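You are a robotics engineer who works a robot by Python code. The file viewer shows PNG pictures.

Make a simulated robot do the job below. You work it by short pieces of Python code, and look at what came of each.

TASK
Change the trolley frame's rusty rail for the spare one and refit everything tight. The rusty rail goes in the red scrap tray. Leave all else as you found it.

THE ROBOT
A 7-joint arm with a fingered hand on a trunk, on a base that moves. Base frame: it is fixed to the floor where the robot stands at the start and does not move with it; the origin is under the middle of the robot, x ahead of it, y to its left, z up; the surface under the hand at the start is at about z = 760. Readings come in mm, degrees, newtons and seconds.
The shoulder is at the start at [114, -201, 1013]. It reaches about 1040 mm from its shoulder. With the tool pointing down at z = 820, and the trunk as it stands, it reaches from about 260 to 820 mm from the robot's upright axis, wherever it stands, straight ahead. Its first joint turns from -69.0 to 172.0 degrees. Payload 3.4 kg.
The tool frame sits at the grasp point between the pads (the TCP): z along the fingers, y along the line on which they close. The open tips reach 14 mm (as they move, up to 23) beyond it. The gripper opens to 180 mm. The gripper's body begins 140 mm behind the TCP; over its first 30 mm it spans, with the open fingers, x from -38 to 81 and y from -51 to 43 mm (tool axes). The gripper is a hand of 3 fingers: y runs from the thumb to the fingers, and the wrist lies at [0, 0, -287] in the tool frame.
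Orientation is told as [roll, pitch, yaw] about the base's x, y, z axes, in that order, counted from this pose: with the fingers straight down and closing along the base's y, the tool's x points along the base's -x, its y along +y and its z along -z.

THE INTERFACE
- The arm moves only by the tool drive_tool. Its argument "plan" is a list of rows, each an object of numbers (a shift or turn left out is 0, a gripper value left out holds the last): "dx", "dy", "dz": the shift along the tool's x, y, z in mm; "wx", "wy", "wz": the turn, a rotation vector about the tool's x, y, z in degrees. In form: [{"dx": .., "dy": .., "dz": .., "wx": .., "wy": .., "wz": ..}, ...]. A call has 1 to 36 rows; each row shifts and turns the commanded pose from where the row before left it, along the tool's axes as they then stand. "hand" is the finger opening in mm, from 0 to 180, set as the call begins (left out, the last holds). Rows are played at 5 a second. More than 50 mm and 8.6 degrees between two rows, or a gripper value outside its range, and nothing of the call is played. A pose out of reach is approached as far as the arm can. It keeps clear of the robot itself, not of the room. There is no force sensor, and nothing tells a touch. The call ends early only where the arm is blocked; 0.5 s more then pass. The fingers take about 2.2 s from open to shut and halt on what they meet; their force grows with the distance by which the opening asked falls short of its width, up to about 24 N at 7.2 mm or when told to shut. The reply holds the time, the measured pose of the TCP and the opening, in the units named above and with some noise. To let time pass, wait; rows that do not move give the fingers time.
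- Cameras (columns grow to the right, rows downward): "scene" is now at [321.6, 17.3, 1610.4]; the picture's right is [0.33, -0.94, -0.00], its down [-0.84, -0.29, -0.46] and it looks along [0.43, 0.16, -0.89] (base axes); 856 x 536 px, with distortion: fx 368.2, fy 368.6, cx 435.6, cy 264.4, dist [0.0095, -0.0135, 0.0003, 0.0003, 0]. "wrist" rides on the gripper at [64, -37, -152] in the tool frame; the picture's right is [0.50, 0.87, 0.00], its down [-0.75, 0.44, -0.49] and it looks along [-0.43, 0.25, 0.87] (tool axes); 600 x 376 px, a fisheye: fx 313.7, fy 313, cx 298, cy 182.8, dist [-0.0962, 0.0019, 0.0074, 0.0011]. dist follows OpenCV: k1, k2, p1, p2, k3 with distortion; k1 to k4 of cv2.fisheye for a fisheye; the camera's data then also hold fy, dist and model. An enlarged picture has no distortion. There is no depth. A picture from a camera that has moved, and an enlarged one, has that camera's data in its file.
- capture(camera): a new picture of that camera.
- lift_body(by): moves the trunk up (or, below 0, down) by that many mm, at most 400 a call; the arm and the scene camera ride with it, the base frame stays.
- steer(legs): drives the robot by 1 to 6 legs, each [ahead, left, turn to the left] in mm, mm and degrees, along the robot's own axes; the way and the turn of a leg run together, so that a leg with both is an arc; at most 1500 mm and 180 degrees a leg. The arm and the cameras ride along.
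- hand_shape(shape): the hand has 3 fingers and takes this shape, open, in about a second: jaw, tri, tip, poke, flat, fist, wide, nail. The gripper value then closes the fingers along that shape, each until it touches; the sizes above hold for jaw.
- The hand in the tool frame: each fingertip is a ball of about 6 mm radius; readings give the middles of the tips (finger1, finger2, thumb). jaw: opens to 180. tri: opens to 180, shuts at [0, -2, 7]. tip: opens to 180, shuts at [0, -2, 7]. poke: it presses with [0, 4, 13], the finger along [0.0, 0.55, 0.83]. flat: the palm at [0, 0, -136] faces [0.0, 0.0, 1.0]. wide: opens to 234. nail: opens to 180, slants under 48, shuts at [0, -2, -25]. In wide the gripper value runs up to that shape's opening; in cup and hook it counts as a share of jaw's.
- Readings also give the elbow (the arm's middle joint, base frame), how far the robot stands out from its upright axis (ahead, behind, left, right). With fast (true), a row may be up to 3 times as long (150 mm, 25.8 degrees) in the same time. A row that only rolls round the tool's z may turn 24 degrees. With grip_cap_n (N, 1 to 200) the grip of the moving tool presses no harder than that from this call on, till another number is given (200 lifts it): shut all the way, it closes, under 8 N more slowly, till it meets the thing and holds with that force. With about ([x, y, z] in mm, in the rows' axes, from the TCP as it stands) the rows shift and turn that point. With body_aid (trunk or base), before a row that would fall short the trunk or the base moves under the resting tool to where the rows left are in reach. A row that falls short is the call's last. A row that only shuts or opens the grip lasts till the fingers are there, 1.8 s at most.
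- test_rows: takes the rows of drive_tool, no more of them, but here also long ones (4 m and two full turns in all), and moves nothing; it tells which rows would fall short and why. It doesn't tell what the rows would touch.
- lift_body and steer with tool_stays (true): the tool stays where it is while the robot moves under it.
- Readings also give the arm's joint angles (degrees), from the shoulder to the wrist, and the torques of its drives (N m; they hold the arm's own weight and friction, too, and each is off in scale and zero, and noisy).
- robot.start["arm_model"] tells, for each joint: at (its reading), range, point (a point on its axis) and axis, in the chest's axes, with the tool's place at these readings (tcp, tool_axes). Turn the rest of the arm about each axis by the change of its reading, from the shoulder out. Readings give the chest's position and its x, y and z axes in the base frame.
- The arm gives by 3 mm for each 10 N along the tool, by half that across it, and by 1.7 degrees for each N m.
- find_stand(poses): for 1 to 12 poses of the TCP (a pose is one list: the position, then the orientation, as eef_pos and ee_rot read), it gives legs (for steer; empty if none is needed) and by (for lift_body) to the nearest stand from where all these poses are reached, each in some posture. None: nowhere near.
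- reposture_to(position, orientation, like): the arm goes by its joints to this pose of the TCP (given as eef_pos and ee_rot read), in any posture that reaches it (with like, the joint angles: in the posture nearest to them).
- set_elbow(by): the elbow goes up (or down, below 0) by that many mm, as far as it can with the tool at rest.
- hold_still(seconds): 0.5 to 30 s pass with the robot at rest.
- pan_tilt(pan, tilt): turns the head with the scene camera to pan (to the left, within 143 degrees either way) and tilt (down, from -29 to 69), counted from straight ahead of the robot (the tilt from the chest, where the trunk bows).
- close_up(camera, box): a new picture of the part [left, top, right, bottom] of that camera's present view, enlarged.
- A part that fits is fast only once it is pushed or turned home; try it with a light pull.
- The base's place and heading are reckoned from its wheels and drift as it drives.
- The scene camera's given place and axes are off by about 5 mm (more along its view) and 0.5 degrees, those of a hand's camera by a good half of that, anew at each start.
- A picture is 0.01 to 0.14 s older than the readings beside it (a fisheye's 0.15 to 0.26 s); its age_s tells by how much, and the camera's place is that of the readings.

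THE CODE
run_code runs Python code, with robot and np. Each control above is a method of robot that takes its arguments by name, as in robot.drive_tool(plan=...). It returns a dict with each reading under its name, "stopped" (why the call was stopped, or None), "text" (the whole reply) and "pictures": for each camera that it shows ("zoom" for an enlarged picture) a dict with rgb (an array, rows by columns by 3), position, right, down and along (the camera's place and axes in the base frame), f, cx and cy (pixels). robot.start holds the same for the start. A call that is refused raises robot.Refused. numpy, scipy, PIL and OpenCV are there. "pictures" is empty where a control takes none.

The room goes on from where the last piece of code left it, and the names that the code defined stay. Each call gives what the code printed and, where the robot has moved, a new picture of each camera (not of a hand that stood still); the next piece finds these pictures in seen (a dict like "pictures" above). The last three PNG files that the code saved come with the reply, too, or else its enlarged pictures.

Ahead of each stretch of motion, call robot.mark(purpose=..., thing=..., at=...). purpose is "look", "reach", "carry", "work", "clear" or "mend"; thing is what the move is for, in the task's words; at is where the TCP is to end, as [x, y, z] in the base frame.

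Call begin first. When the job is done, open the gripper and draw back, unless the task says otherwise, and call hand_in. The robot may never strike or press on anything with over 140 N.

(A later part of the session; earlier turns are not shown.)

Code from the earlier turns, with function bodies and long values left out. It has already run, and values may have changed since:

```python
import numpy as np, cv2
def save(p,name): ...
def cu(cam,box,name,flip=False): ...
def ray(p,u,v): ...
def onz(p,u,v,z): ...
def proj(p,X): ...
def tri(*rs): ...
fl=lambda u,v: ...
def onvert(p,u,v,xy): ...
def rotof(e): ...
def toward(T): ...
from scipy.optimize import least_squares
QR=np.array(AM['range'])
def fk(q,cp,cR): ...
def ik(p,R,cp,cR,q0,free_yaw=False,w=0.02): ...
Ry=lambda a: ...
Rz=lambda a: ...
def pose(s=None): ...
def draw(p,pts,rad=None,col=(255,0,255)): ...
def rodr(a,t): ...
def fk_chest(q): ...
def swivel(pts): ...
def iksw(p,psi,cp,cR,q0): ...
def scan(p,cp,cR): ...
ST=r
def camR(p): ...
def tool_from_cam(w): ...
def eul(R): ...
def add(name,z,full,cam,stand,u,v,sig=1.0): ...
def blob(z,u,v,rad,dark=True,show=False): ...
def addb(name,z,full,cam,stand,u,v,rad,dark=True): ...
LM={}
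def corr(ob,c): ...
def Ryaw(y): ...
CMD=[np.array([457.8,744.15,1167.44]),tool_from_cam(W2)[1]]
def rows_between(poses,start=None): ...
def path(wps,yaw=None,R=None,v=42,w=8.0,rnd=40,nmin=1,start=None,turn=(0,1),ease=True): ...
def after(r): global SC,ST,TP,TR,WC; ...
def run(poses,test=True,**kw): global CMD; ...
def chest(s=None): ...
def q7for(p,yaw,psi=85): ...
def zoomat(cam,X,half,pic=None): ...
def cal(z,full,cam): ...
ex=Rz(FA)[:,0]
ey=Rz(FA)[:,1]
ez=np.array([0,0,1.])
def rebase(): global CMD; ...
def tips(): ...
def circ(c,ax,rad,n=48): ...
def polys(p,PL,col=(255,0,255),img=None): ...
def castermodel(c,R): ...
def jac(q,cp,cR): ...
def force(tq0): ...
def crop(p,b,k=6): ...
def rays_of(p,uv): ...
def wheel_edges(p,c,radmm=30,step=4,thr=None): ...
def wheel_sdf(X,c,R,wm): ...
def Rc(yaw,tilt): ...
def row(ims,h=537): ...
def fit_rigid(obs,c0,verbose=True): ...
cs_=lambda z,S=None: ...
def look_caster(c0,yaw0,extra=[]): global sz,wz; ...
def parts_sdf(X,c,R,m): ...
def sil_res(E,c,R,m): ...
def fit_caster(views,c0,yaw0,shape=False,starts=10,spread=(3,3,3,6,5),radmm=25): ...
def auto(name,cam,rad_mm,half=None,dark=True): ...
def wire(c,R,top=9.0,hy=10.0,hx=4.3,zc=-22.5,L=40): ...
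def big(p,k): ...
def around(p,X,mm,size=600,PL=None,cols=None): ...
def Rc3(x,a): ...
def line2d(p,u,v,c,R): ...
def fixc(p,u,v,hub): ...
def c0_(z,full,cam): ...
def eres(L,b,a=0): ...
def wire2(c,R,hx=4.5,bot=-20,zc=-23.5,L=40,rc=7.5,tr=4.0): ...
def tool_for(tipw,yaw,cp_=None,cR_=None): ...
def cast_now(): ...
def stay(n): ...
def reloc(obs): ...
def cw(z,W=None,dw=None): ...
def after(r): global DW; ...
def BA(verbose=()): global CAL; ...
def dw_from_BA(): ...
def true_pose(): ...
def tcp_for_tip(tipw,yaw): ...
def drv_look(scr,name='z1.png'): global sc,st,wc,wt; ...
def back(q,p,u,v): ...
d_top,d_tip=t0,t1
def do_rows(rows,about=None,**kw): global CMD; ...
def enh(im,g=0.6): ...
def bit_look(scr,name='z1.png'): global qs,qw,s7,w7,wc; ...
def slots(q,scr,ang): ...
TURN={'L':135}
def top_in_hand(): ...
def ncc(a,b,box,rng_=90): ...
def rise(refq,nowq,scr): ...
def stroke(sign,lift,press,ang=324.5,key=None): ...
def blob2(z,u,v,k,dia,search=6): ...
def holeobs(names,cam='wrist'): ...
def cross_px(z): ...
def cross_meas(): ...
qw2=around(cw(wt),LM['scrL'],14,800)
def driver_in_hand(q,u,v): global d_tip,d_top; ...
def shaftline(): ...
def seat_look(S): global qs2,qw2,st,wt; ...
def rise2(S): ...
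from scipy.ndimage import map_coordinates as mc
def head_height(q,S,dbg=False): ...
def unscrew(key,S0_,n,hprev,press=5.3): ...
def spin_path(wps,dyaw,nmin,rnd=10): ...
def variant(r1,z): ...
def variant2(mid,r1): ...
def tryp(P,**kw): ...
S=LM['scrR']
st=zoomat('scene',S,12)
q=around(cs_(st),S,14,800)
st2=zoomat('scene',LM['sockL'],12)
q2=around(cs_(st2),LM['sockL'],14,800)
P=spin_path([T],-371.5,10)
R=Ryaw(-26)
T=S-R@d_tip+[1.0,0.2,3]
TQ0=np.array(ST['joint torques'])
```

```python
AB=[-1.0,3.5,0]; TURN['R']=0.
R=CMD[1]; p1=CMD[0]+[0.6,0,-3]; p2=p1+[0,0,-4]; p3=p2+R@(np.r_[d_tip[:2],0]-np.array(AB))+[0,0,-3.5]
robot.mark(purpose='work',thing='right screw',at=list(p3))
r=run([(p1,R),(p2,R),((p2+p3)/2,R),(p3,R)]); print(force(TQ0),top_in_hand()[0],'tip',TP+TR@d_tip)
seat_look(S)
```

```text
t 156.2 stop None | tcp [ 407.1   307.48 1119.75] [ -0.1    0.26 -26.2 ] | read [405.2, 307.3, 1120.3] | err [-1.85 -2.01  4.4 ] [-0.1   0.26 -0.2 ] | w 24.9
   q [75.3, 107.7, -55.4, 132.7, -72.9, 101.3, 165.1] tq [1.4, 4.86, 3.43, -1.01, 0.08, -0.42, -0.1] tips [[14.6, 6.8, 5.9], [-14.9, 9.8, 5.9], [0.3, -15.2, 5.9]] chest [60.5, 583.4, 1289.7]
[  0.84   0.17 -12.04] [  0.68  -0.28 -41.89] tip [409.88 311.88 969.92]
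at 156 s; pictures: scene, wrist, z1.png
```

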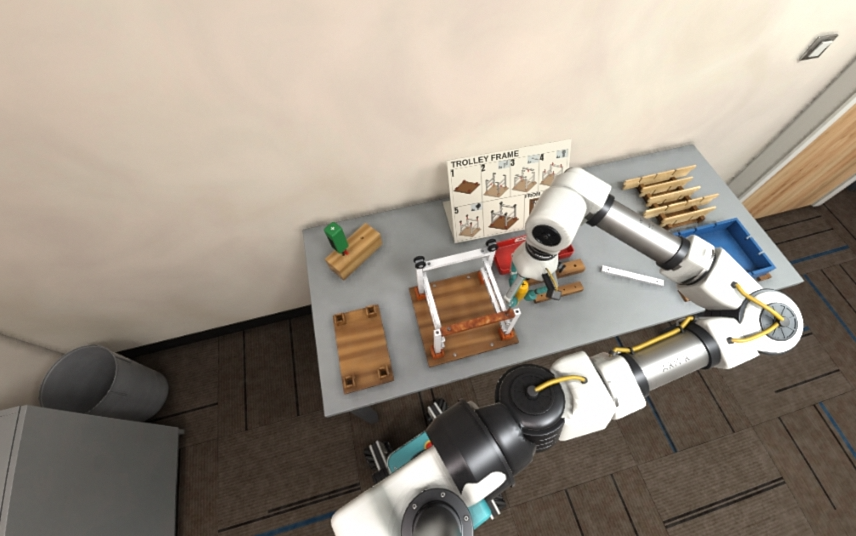

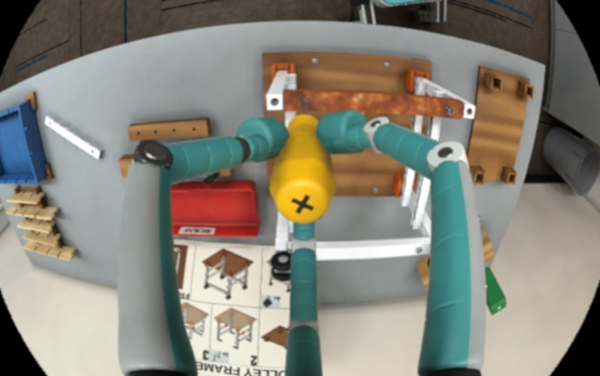

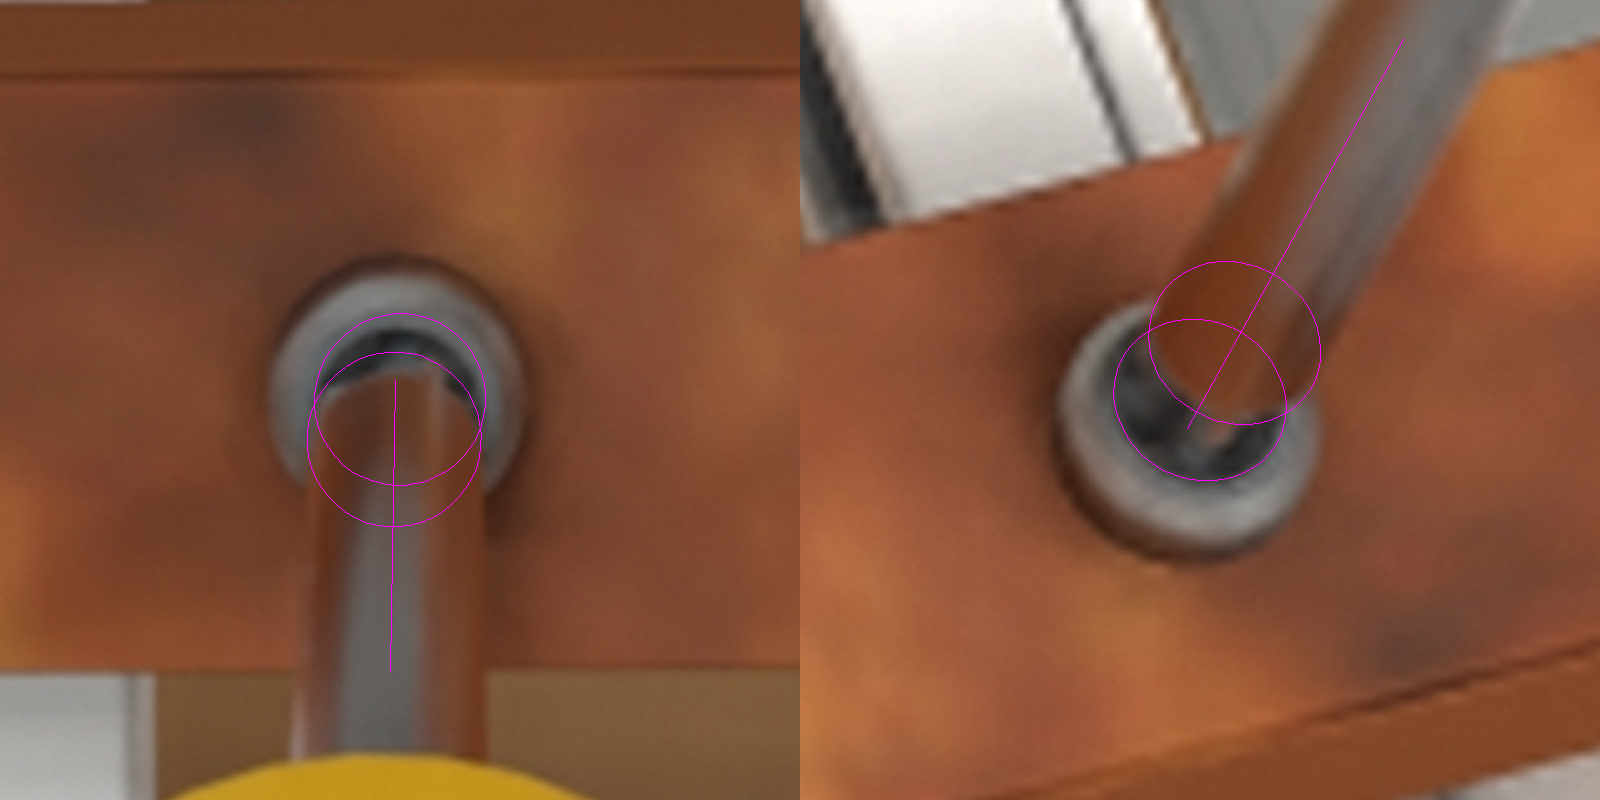

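```python
ang=324.5; seq=[12]+[(ang-30)/13]*13+[12,6]
robot.mark(purpose='work',thing='right screw',at=list(CMD[0]))
r=do_rows([dict(dz=1.2)]+[dict(wz=-w) for w in seq[::-1]],about=AB); after(r); TURN['R']+=ang
print(force(TQ0),top_in_hand()[0])
q=rise2(S); h=head_height(q,S); print(h); save(q['rgb'],'z1.png')
```

```text
t 160.0 stop None | tcp [ 404.81  310.57 1119.24] [ -0.07   0.02 -61.84] | read [403.4, 309.7, 1120.4] | err [-3.03 -0.83  5.09] [-0.07  0.02 -0.34] | w 24.7
   q [93.0, 104.4, -68.9, 132.7, -74.4, 107.3, -156.8] tq [2.18, -0.83, 2.64, -0.34, -0.33, -0.27, -0.11] tips [[14.6, 6.8, 5.9], [-14.9, 9.8, 5.9], [0.3, -15.2, 5.9]] chest [57.9, 584.3, 1286.1]
[  1.18  -0.08 -16.04] [ -0.26   0.62 -42.05]
(5.5, array([405.5, 395. ]), array([ 7.7 , 11.9 , 10.15, 10.5 , 10.4 ]))
at 160 s; pictures: scene, wrist, z1.png
```

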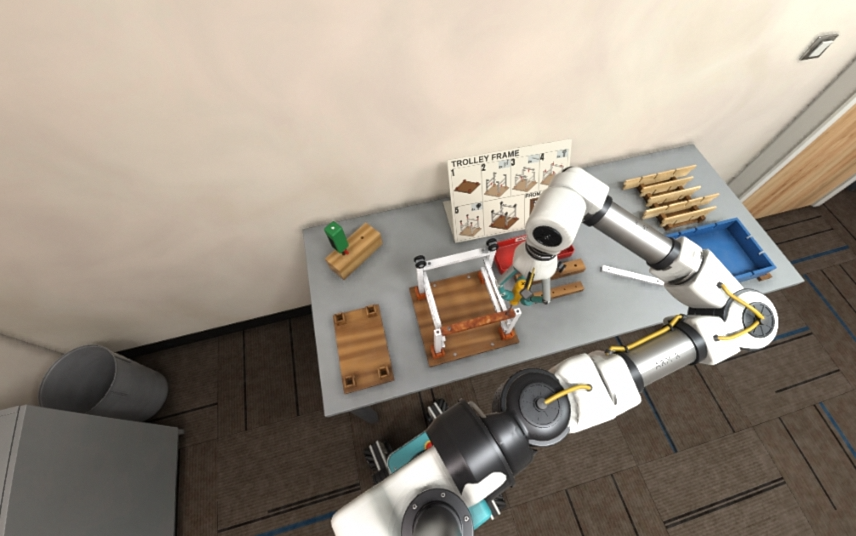

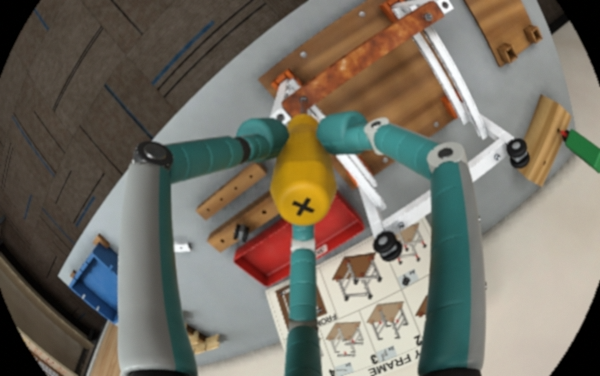

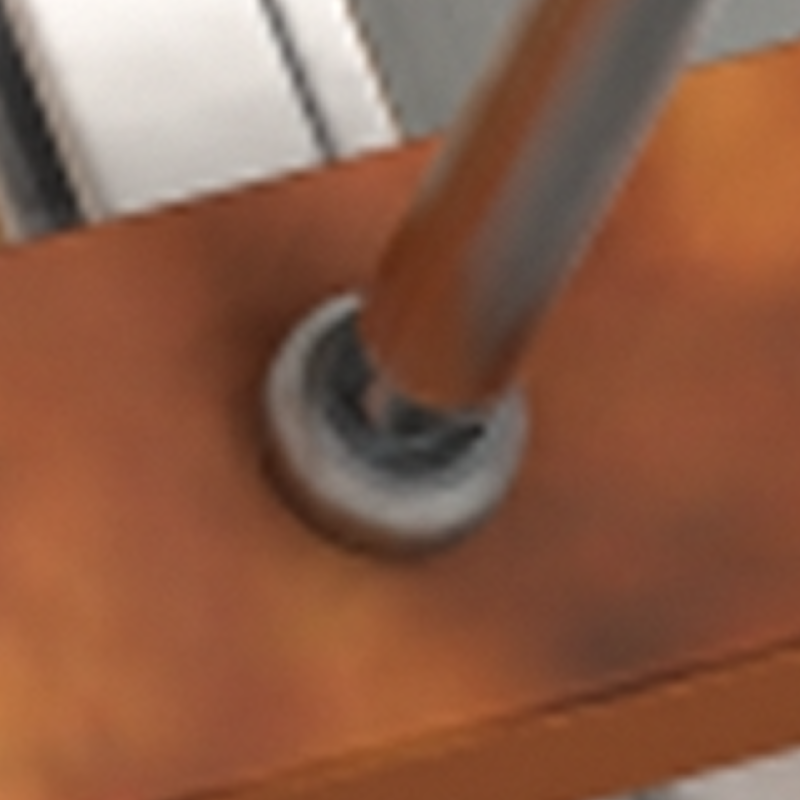

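```python
refT=qs2
def shift_of(a,b,mask,g0=(0,0),rng=40):
    A=cv2.GaussianBlur(a,(0,0),2).astype(np.float32); B=cv2.GaussianBlur(b,(0,0),2).astype(np.float32)
    yy,xx=np.nonzero(mask); yy,xx=yy[::7],xx[::7]; va=A[yy,xx]
    def res(d):
        vb=np.stack([mc(B[...,c],[yy+d[1],xx+d[0]],order=1,mode='nearest') for c in range(3)],1)
        return ((vb-vb.mean(0))/vb.std()-(va-va.mean(0))/va.std()).ravel()
    best=min(((i,j) for i in range(-rng,rng+1,8) for j in range(-rng,rng+1,8)),key=lambda d:np.sum(res(np.add(d,g0))**2))
    s=least_squares(res,np.add(best,g0).astype(float),diff_step=None,x_scale=1,loss='soft_l1',f_scale=.3); return s.x
def rise_reg(q,ref,S,c0):
    yy,xx=np.mgrid[:800,:800]; up=proj(ref,S+ez)-proj(ref,S); un=up/np.linalg.norm(up)
    d=np.stack([xx-c0[0],yy-c0[1]],-1); rr=np.linalg.norm(d,axis=-1); al=d@un; lat=np.abs(d@np.array([-un[1],un[0]]))
    P_=np.array([proj(ref,np.r_[S[:2],968.2]+ex*a+ey*b) for a,b in((-11.5,-19),(11.5,-19),(11.5,19),(-11.5,19))]).astype(np.int32)
    m=cv2.fillPoly(np.zeros((800,800),np.uint8),[P_],1)>0
    m&=(rr>230)&~((al>0)&(lat<170))&(xx>45)&(xx<755)&(yy>45)&(yy<755)
    s0=shift_of(ref['rgb'],q['rgb'],m)
    mh=(rr>70)&(rr<122)&(al<-5)
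    s1=shift_of(ref['rgb'],q['rgb'],mh,g0=s0+up*2,rng=32)
    dd=s1-s0; return round(float(dd@un/np.linalg.norm(up)),2),round(float(dd@np.array([-un[1],un[0]])/28.6),2),s0.round(1)
cR0=head_height(refT,S)[1]; print(cR0,rise_reg(q,refT,S,cR0))
```

```text
[399.5 402.5] (0.81, 0.14, array([-0.5, -1.7]))
at 160 s; pictures: none, as the robot has not moved
```

```python
def strokes(sign,key,S,ref,c0,n,hprev,press=5.3,ang=324.5,minstep=0.3):
    ims=[]
    for k in range(n):
        F=-force(TQ0)[2]; e=TP[2]-CMD[0][2]; lift=float(np.clip(0.5*(F/3.0)+0.5*e+0.3,3.5,6.0))
        robot.mark(purpose='work',thing=('left' if key=='L' else 'right')+' screw',at=list(CMD[0]+[0,0,lift-press]))
        stroke(sign,lift,press,ang=ang,key=key); q=rise2(S); h=rise_reg(q,ref,S,c0); F=-force(TQ0)[2]
        print('   lift',round(lift,1),'rise',h,'top',top_in_hand()[0]); ims.append(cv2.resize(q['rgb'],(480,480)))
        stop=F<10 or sign*(h[0]-hprev)<minstep; hprev=h[0]
        if stop: break
    save(np.hstack(ims),'z1.png'); return hprev
hR=strokes(+1,'R',S,refT,cR0,3,0.81)
```

```text
t 167.8 stop None | tcp [ 406.5   310.92 1119.2 ] [  0.26   0.16 -62.28] | read [405.1, 311.4, 1119.6] | err [-1.33 -0.48  4.83] [ 0.26  0.16 -0.78] | w 25.3
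   q [89.2, 104.9, -66.0, 132.8, -74.3, 105.8, -156.7] tq [1.46, 0.54, 2.75, -0.37, -0.27, -0.23, -0.14] tips [[14.6, 6.8, 5.9], [-14.9, 9.8, 5.9], [-0.6, -13.7, 5.1]] chest [59.6, 584.9, 1288.2]
force [  0.97  -0.14 -15.87] {'L': 2578.0, 'R': 649.0}
   lift 5.5 rise (1.33, 0.1, array([-5.5, -3.9])) top [ -0.51   2.04 -42.16]
t 175.5 stop None | tcp [ 405.83  310.94 1120.98] [  0.05   0.14 -61.98] | read [405.3, 309.9, 1120.4] | err [-2.01 -0.46  6.55] [ 0.05  0.14 -0.48] | w 25.4
   q [89.7, 104.9, -66.3, 132.7, -74.3, 106.1, -157.1] tq [1.2, 0.99, 2.77, -0.66, -0.23, -0.19, -0.12] tips [[14.4, 7.8, 5.7], [-14.9, 9.8, 5.9], [-0.6, -13.7, 5.1]] chest [59.4, 584.7, 1288.2]
force [  0.9   -0.32 -15.37] {'L': 2578.0, 'R': 973.5}
   lift 5.4 rise (2.13, 0.14, array([-1.2, -2.3])) top [ -1.06   1.35 -42.42]
t 183.3 stop None | tcp [ 405.39  310.63 1120.81] [ -0.09  -0.06 -62.07] | read [405.2, 309.7, 1120.9] | err [-2.44 -0.78  5.68] [-0.09 -0.06 -0.57] | w 25.0
   q [90.1, 104.6, -66.4, 132.7, -74.2, 106.7, -156.7] tq [1.23, 0.13, 2.94, -0.21, -0.34, -0.24, -0.13] tips [[14.4, 7.8, 5.7], [-14.9, 9.8, 5.9], [-0.6, -13.7, 5.1]] chest [60.4, 584.3, 1287.3]
force [  1.11  -0.3  -15.94] {'L': 2578.0, 'R': 1298.0}
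   lift 6.0 rise (2.71, 0.08, array([-2.6, -5.5])) top [ -1.18   1.61 -42.42]
at 183 s; pictures: scene, wrist, z1.png
```

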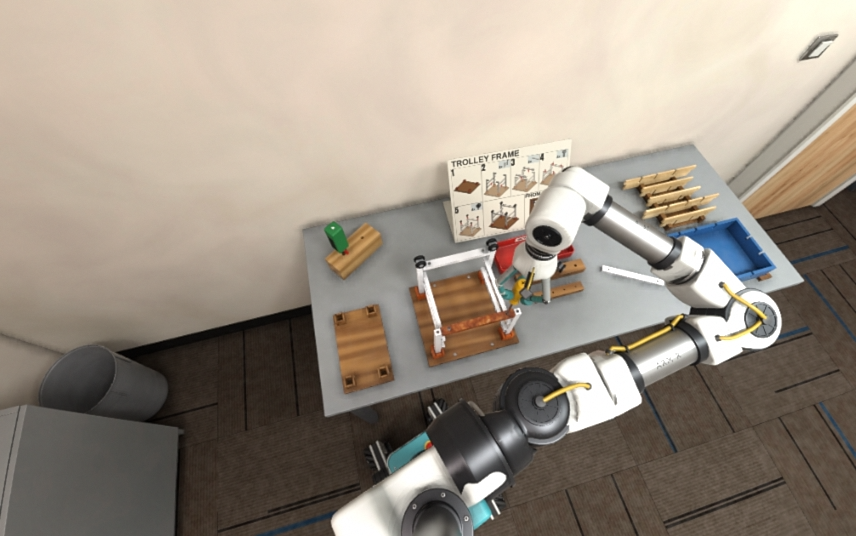

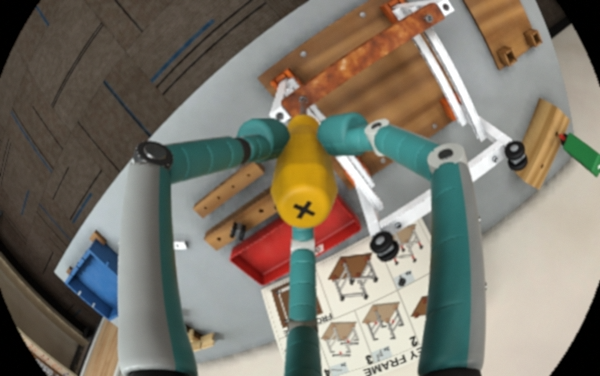

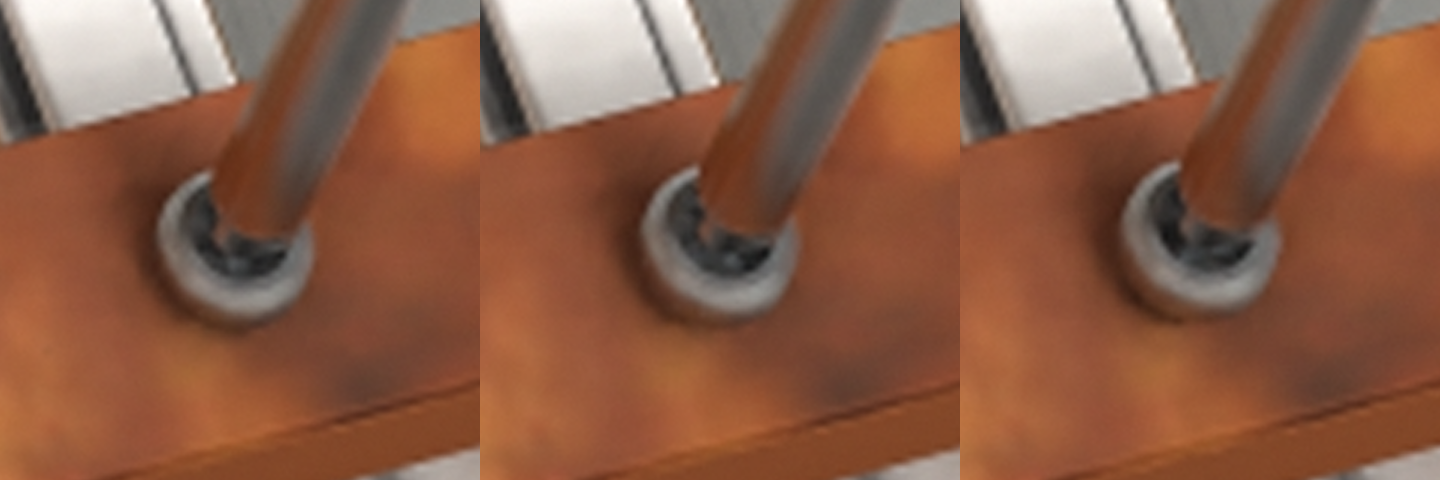

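```python
hR=strokes(+1,'R',S,refT,cR0,2,hR)
```

```text
t 191.0 stop None | tcp [ 406.6   309.54 1121.96] [ -0.04  -0.08 -61.97] | read [405.0, 309.5, 1122.0] | err [-1.24 -1.86  6.34] [-0.04 -0.08 -0.47] | w 24.8
   q [88.9, 104.7, -65.0, 132.5, -73.9, 106.6, -157.0] tq [1.22, 0.3, 3.14, -0.14, -0.37, -0.28, -0.14] tips [[14.1, 7.6, 5.9], [-14.9, 9.8, 5.9], [-0.6, -13.7, 5.1]] chest [59.6, 582.8, 1286.3]
force [  1.32  -0.28 -15.65] {'L': 2578.0, 'R': 1622.5}
   lift 5.8 rise (3.41, 0.14, array([-4.7, -5.4])) top [ -1.24   1.44 -42.55]
t 198.9 stop None | tcp [ 405.88  310.64 1121.21] [  0.11   0.05 -61.96] | read [405.0, 310.9, 1122.0] | err [-1.95 -0.76  4.89] [ 0.11  0.05 -0.46] | w 24.8
   q [89.3, 104.9, -65.7, 132.7, -74.1, 106.1, -157.1] tq [1.26, 0.32, 2.73, -0.49, -0.32, -0.27, -0.16] tips [[14.1, 7.6, 5.9], [-14.9, 9.8, 5.9], [-0.6, -13.7, 5.1]] chest [59.5, 584.8, 1288.1]
force [  1.21  -0.12 -16.05] {'L': 2578.0, 'R': 1947.0}
   lift 6.0 rise (4.19, 0.11, array([-6.3, -2.8])) top [ -0.86   1.28 -42.99]
at 199 s; pictures: scene, wrist, z1.png
```

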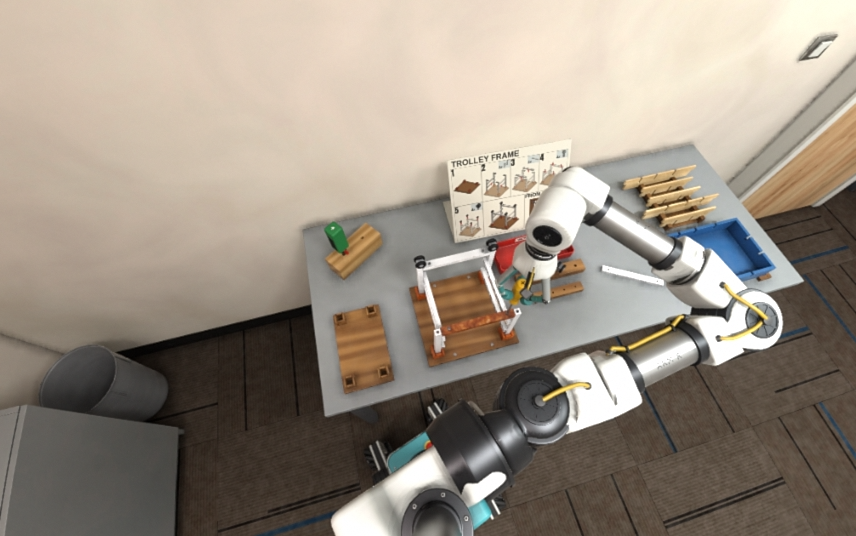

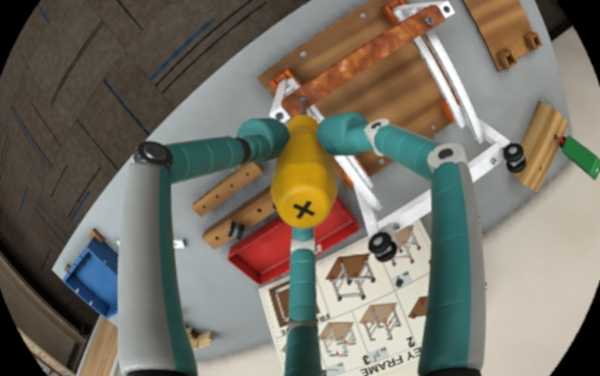

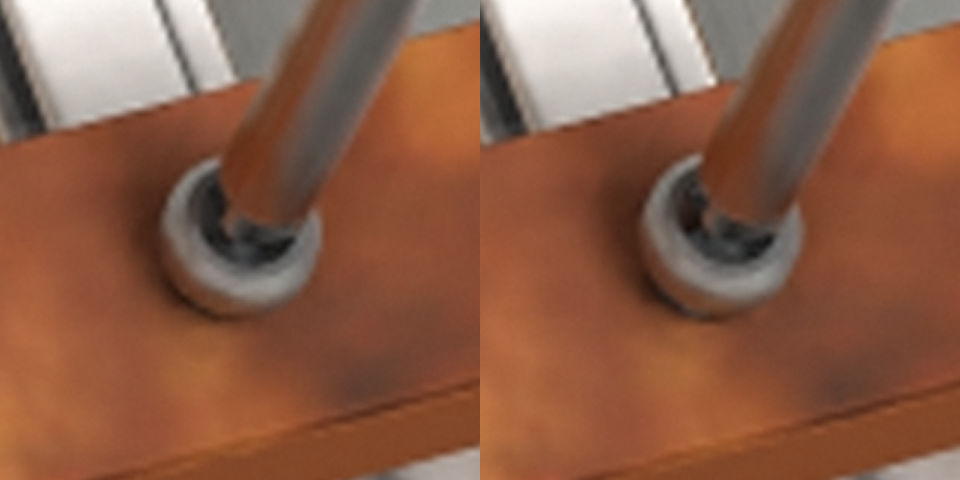

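```python
for i in range(2): print(rise_reg(rise2(S),refT,S,cR0))
hR=strokes(+1,'R',S,refT,cR0,1,hR,ang=216)
for i in range(2): print(rise_reg(rise2(S),refT,S,cR0))
```

```text
(4.2, 0.11, array([-6.3, -2.8]))
(4.19, 0.11, array([-6.3, -2.8]))
t 204.7 stop None | tcp [ 405.69  310.73 1121.27] [  0.12   0.   -61.78] | read [404.8, 310.9, 1122.1] | err [-2.14 -0.67  4.83] [ 0.12  0.   -0.28] | w 24.8
   q [90.6, 104.7, -67.0, 132.8, -74.3, 106.4, -157.0] tq [2.12, 0.92, 2.76, -0.63, -0.14, -0.38, -0.13] tips [[13.9, 8.1, 6.1], [-14.9, 9.8, 5.9], [-0.6, -13.7, 5.1]] chest [58.5, 583.1, 1289.5]
force [  1.08   0.38 -15.03] {'L': 2578.0, 'R': 2163.0}
   lift 5.4 rise (4.97, -0.12, array([ 4.2, -6.1])) top [ -0.88   1.45 -43.08]
(4.97, -0.12, array([ 4.1, -6.1]))
(4.97, -0.12, array([ 4.1, -6.1]))
at 205 s; pictures: scene, wrist, z1.png
```

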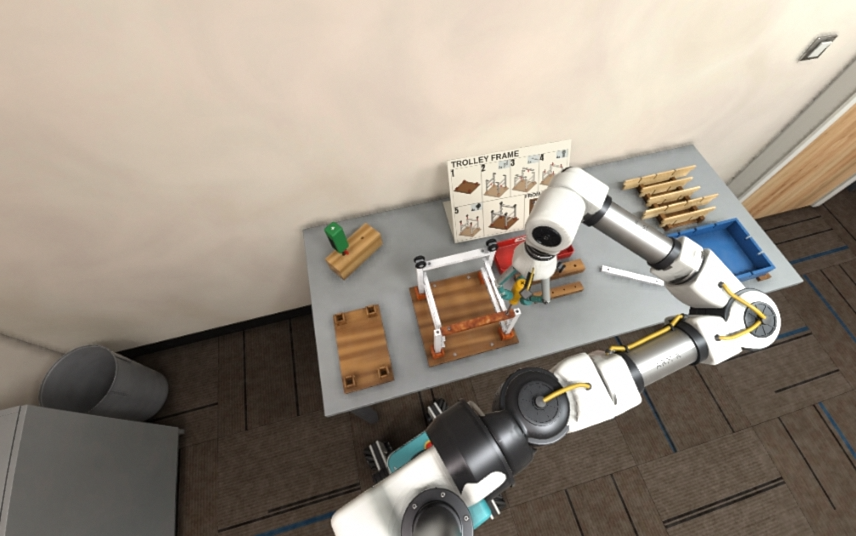

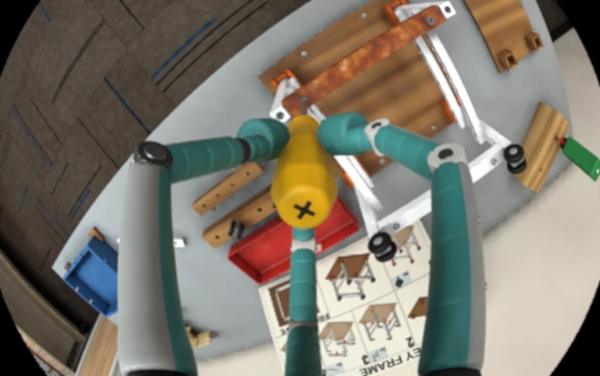

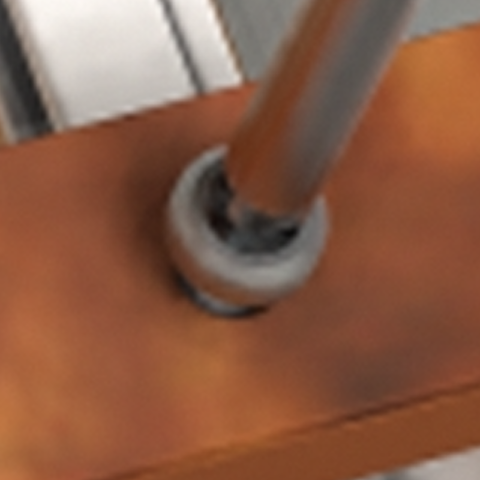

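```python
q=rise2(S); qL=rise2(LM['scrL'])
yy,xx=np.mgrid[:800,:800]; m=(yy>45)&(yy<120)&(xx>45)&(xx<400)
print('frame shift',shift_of(refT['rgb'],q['rgb'],m))
print(head_height(q,S),head_height(qL,LM['scrL']))
save(np.hstack([enh(q['rgb'],.8),enh(qL['rgb'],.8)]),'z1.png')
wt=zoomat('wrist',S,13); qw=around(cw(wt),S,14,800); wl=zoomat('wrist',LM['scrL'],13); qwl=around(cw(wl),LM['scrL'],16,800)
save(np.hstack([enh(qw['rgb'],.8),enh(qwl['rgb'],.8)]),'z2.png')
```

```text
frame shift [ -8.7  -35.57]
(9.78, array([423.5, 344.5]), array([ 7.7 , 12.7 , 10.8 , 10.65, 10.4 ])) (9.47, array([408., 355.]), array([10.55, 10.6 , 10.5 , 10.6 , 10.65]))
at 205 s; pictures: z1.png, z2.png
```

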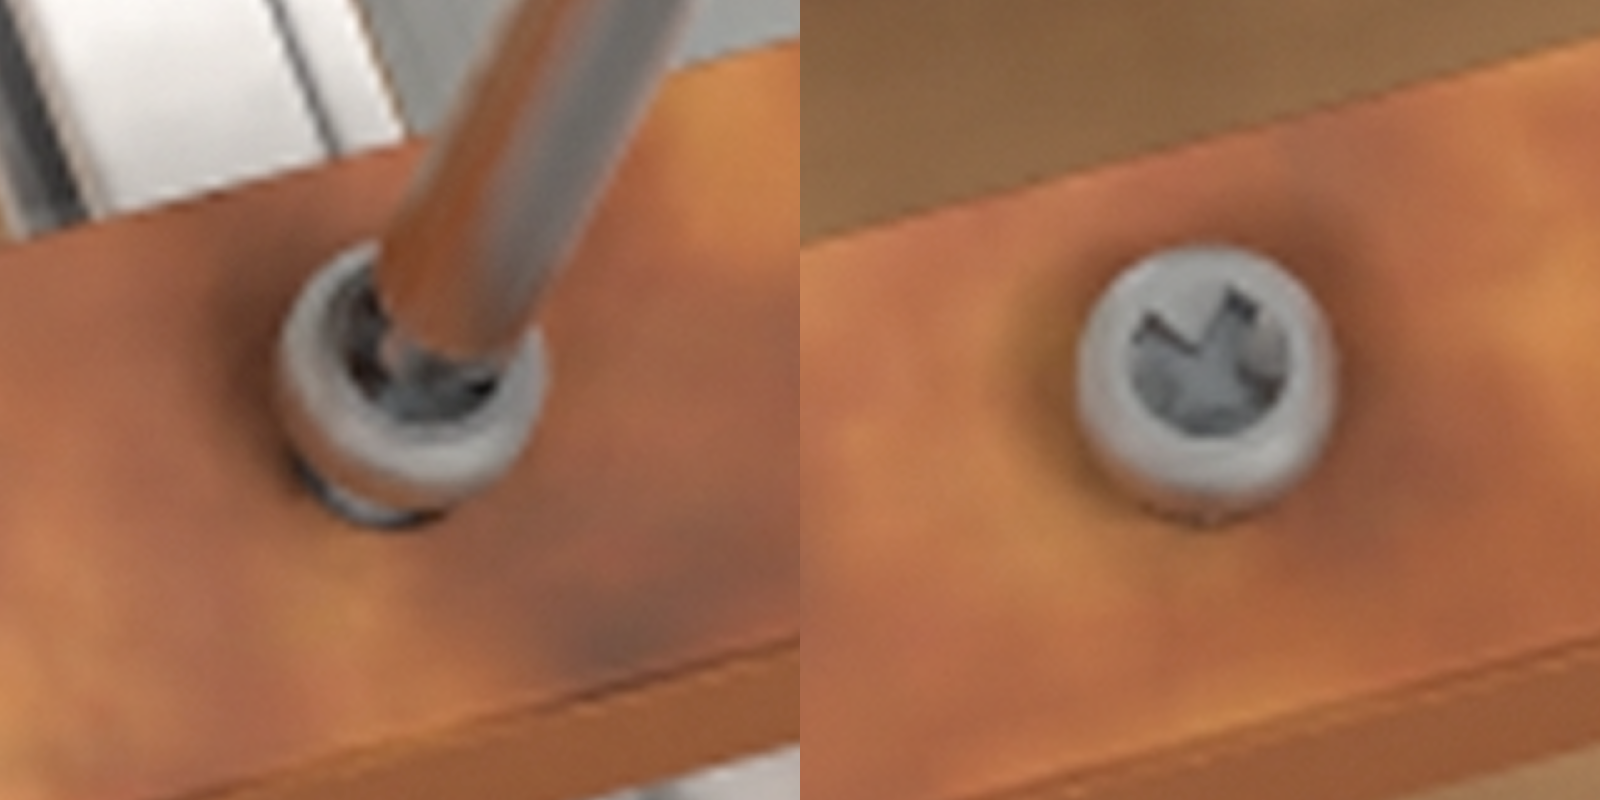

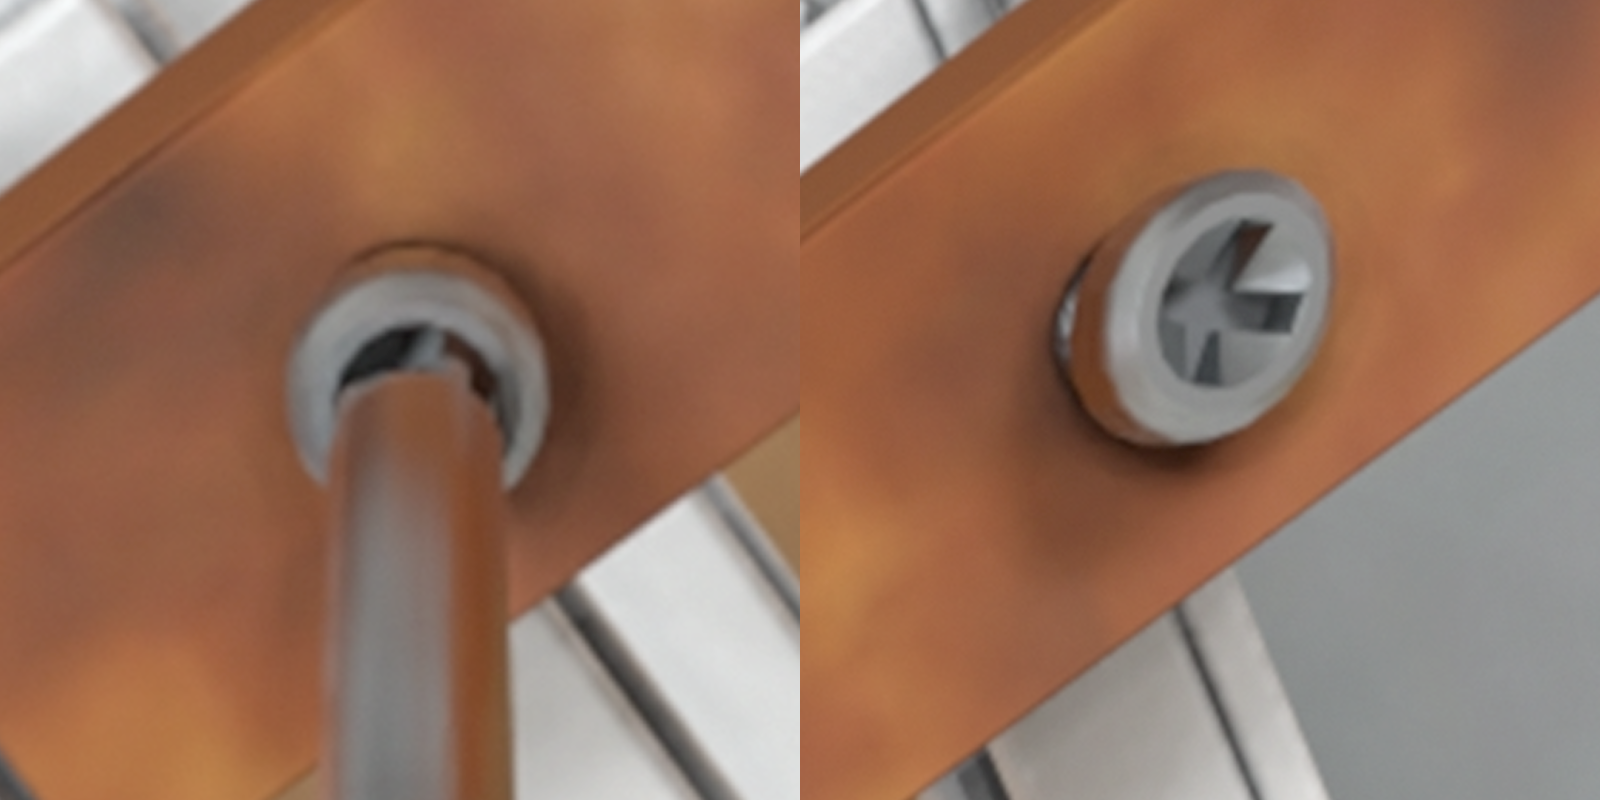

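```python
robot.mark(purpose='clear',thing='right screw',at=list(CMD[0]+[0,0,32]))
r=run(path([CMD[0]+[0,0,32]],nmin=4))
q=rise2(S); print(rise_reg(q,refT,S,cR0),head_height(q,S)); wt=zoomat('wrist',S,13); qw=around(cw(wt),S,14,800)
save(np.hstack([enh(q['rgb'],.8),polys(qw,shaftline(),img=enh(qw['rgb'],.8))]),'z1.png'); print(top_in_hand())
```

```text
t 206.2 stop None | tcp [ 408.64  311.57 1148.8 ] [  0.01   0.1  -61.46] | read [406.6, 311.8, 1149.0] | err [0.81 0.17 0.36] [0.01 0.1  0.04] | w 24.3
   q [91.6, 102.2, -62.9, 131.0, -71.3, 110.8, -155.5] tq [5.03, -0.23, 6.26, -2.33, 0.88, -0.06, -0.05] tips [[13.9, 8.1, 6.1], [-14.9, 9.8, 5.9], [-0.6, -13.7, 5.1]] chest [61.6, 582.9, 1289.1]
(4.78, -0.31, array([ 7.4, -4.5])) (10.86, array([422. , 347.5]), array([10.25, 10.3 , 10.4 , 10.55, 10.25]))
(array([ -0.31,   0.32, -42.53]), np.float64(-1.3175426522431906))
at 206 s; pictures: scene, wrist, z1.png
```

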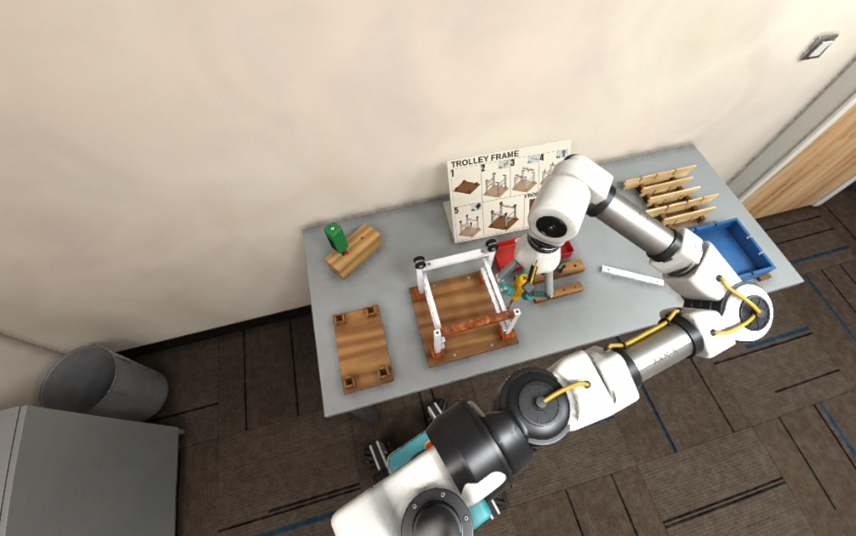

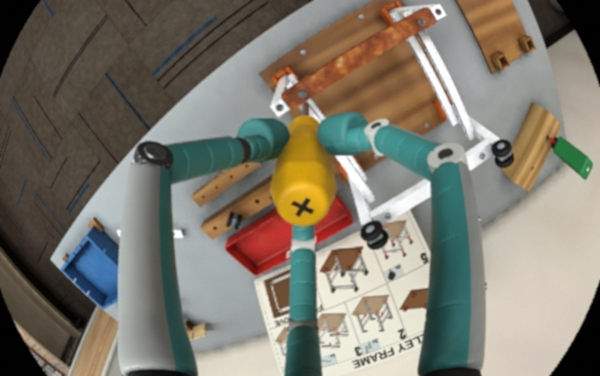

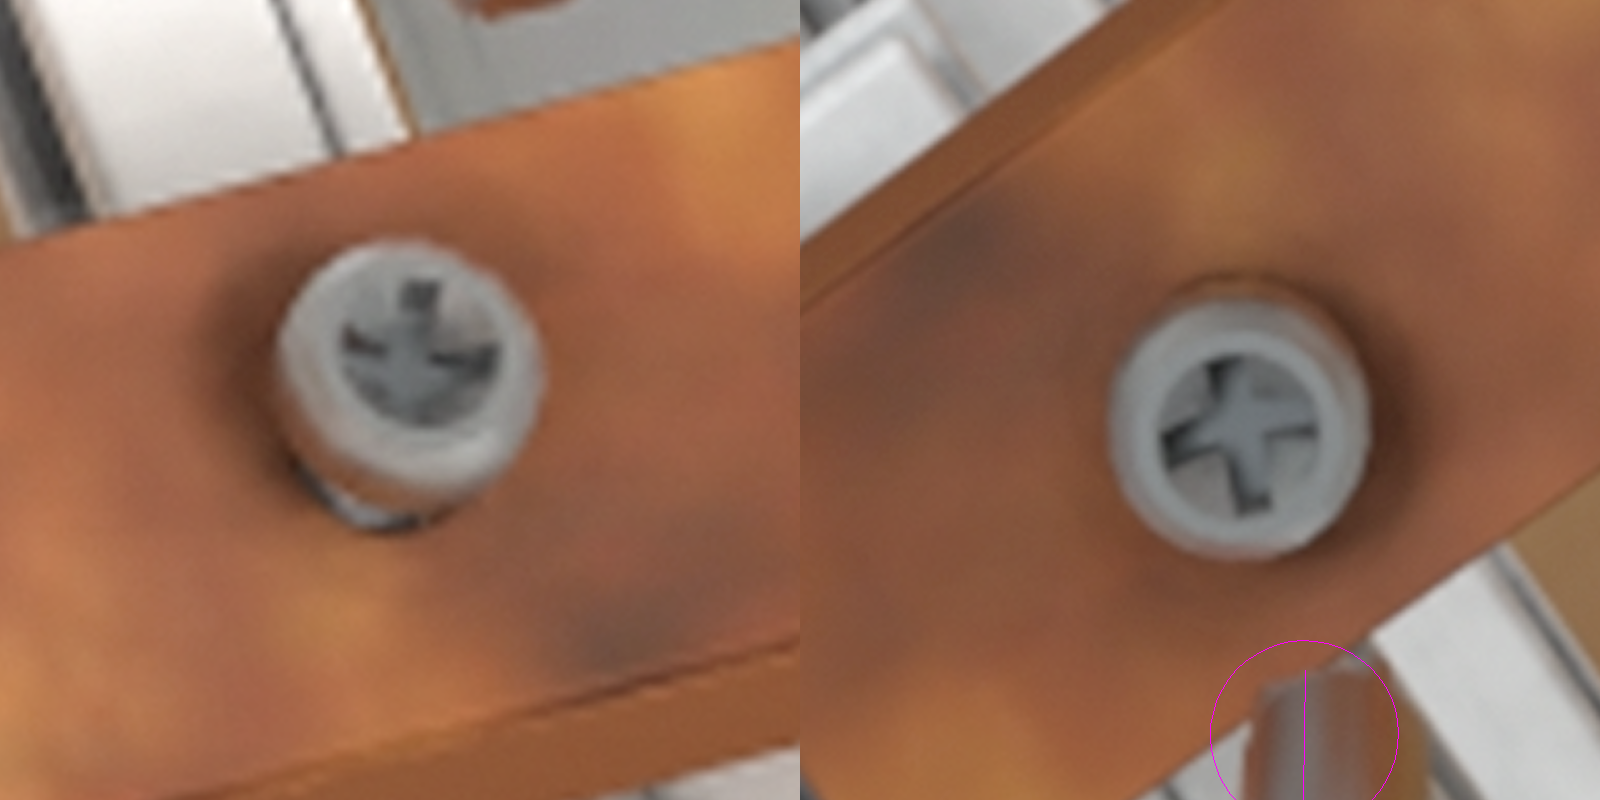

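```python
Pt,Rt=true_pose(); tp=Pt+Rt@d_tip; wt=zoomat('wrist',tp,13); qt=around(cw(wt),tp,10,800)
save(polys(qt,shaftline(),img=enh(qt['rgb'],.8)),'z1.png')
YH=LM['yhole']
P=path([[605,430,1168],[800,665,1110],[YH[0],YH[1],1000]],yaw=132,rnd=90,w=8.4); print(len(P),tryp(P))
P=spin_path([[605,430,1168],[800,665,1110],[YH[0],YH[1],1000]],-166.5,10,rnd=90); print(len(P),tryp(P)); print(np.round([p for p,_ in P]))
```

```text
22 every row is in reach
fingertips at the last pose, as now bent (base frame): [[818.0, 663.0, 993.0], [797.0, 683.0, 993.0], [825.0, 688.0, 993.0]]
16 every row is in reach
fingertips at the last pose, as now bent (base frame): [[818.0, 663.0, 993.0], [797.0, 683.0, 993.0], [825.0, 688.0, 993.0]]
[[ 423.  321. 1150.]
 [ 453.  339. 1153.]
 [ 491.  362. 1157.]
 [ 529.  385. 1160.]
 [ 566.  409. 1163.]
 [ 601.  437. 1162.]
 [ 633.  467. 1158.]
 [ 663.  500. 1151.]
 [ 691.  533. 1143.]
 [ 719.  567. 1134.]
 [ 746.  600. 1126.]
 [ 773.  632. 1111.]
 [ 795.  658. 1082.]
 [ 809.  674. 1043.]
 [ 814.  680. 1015.]
 [ 816.  682. 1000.]]
at 206 s; pictures: scene, wrist, z1.png
```

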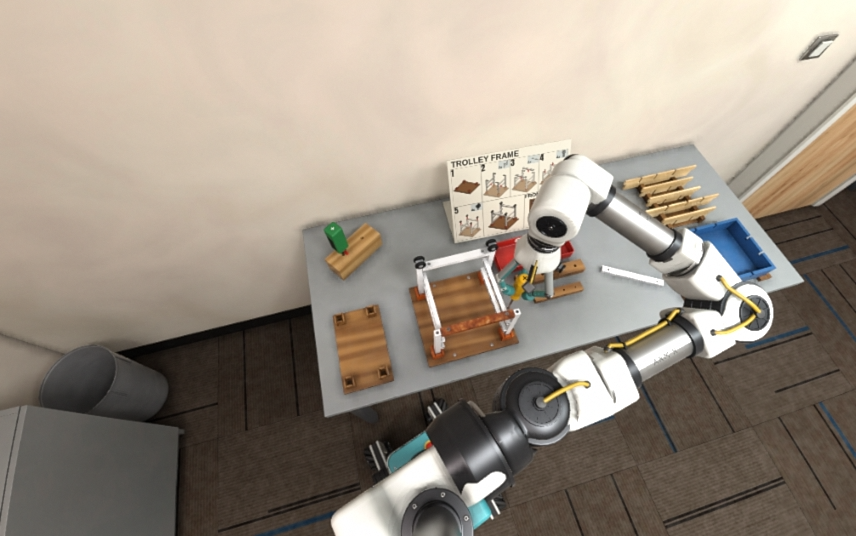

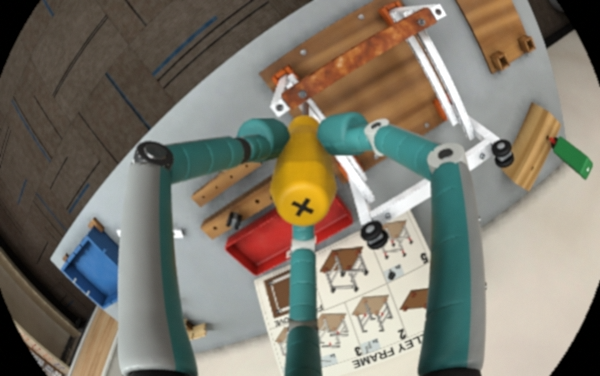

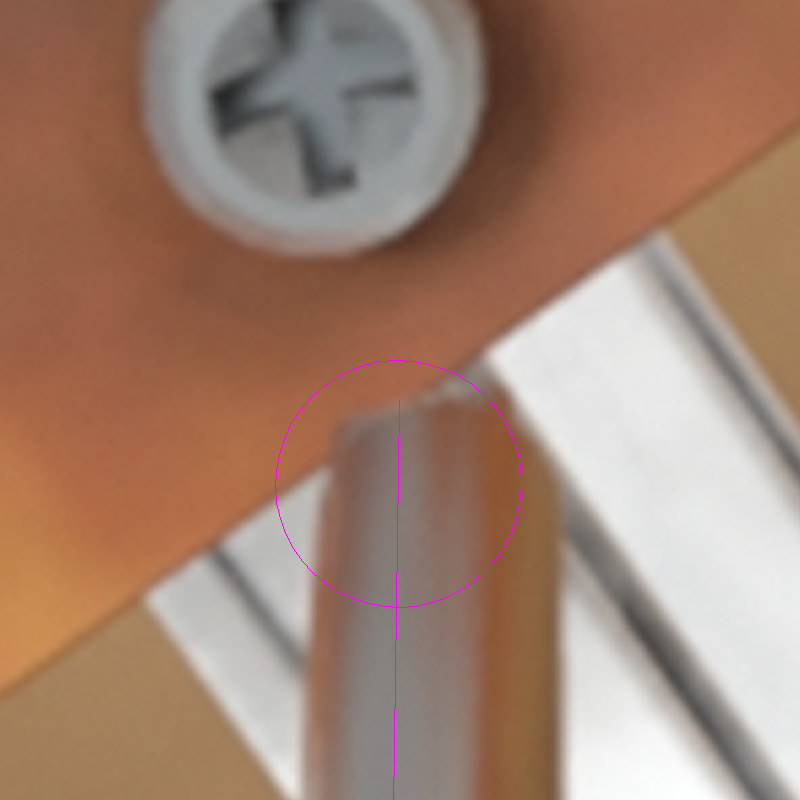

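```python
driver_in_hand(qt,437,517)
R=Ryaw(132); T=YH-R@d_tip+[0,0,14]
P=spin_path([[605,425,1170],[T[0]-10,T[1]-12,1110],T],-166.5,18,rnd=90)
robot.mark(purpose='carry',thing='screwdriver to its stand',at=list(T))
r=run(P,fast=True); TQ0=np.array(ST['joint torques'])
def hole_look(H,rad=4.5,mm=18):
    global qw2,qs2
    wt=zoomat('wrist',H,14); qw2=around(cw(wt),H,mm,800); st=zoomat('scene',H,12); qs2=around(cs_(st),H,mm*1.3,800)
    save(np.hstack([polys(q,shaftline()+[circ(H,ez,rad)],img=enh(q['rgb'],.8)) for q in (qw2,qs2)]),'z1.png'); print('tip',TP+TR@d_tip)
hole_look(YH)
```

```text
top [ -0.32   0.33 -42.51] tip [ -1.14   6.52 148.49]
t 211.3 stop None | tcp [822.21 684.55 986.36] [  0.1   -0.   131.76] | read [821.4, 683.5, 986.9] | err [ 0.85 -0.71 -3.46] [ 0.1  -0.   -0.24] | w 24.4
   q [89.6, 16.1, -86.9, 26.6, -93.3, 89.9, -10.6] tq [31.22, 0.61, 4.48, 0.76, 0.97, -0.07, -0.13] tips [[15.2, 6.9, 6.5], [-14.9, 9.8, 5.9], [-0.6, -13.7, 5.1]] chest [64.7, 587.8, 1287.5]
tip [816.4  680.89 837.89]
at 211 s; pictures: scene, wrist, z1.png
```

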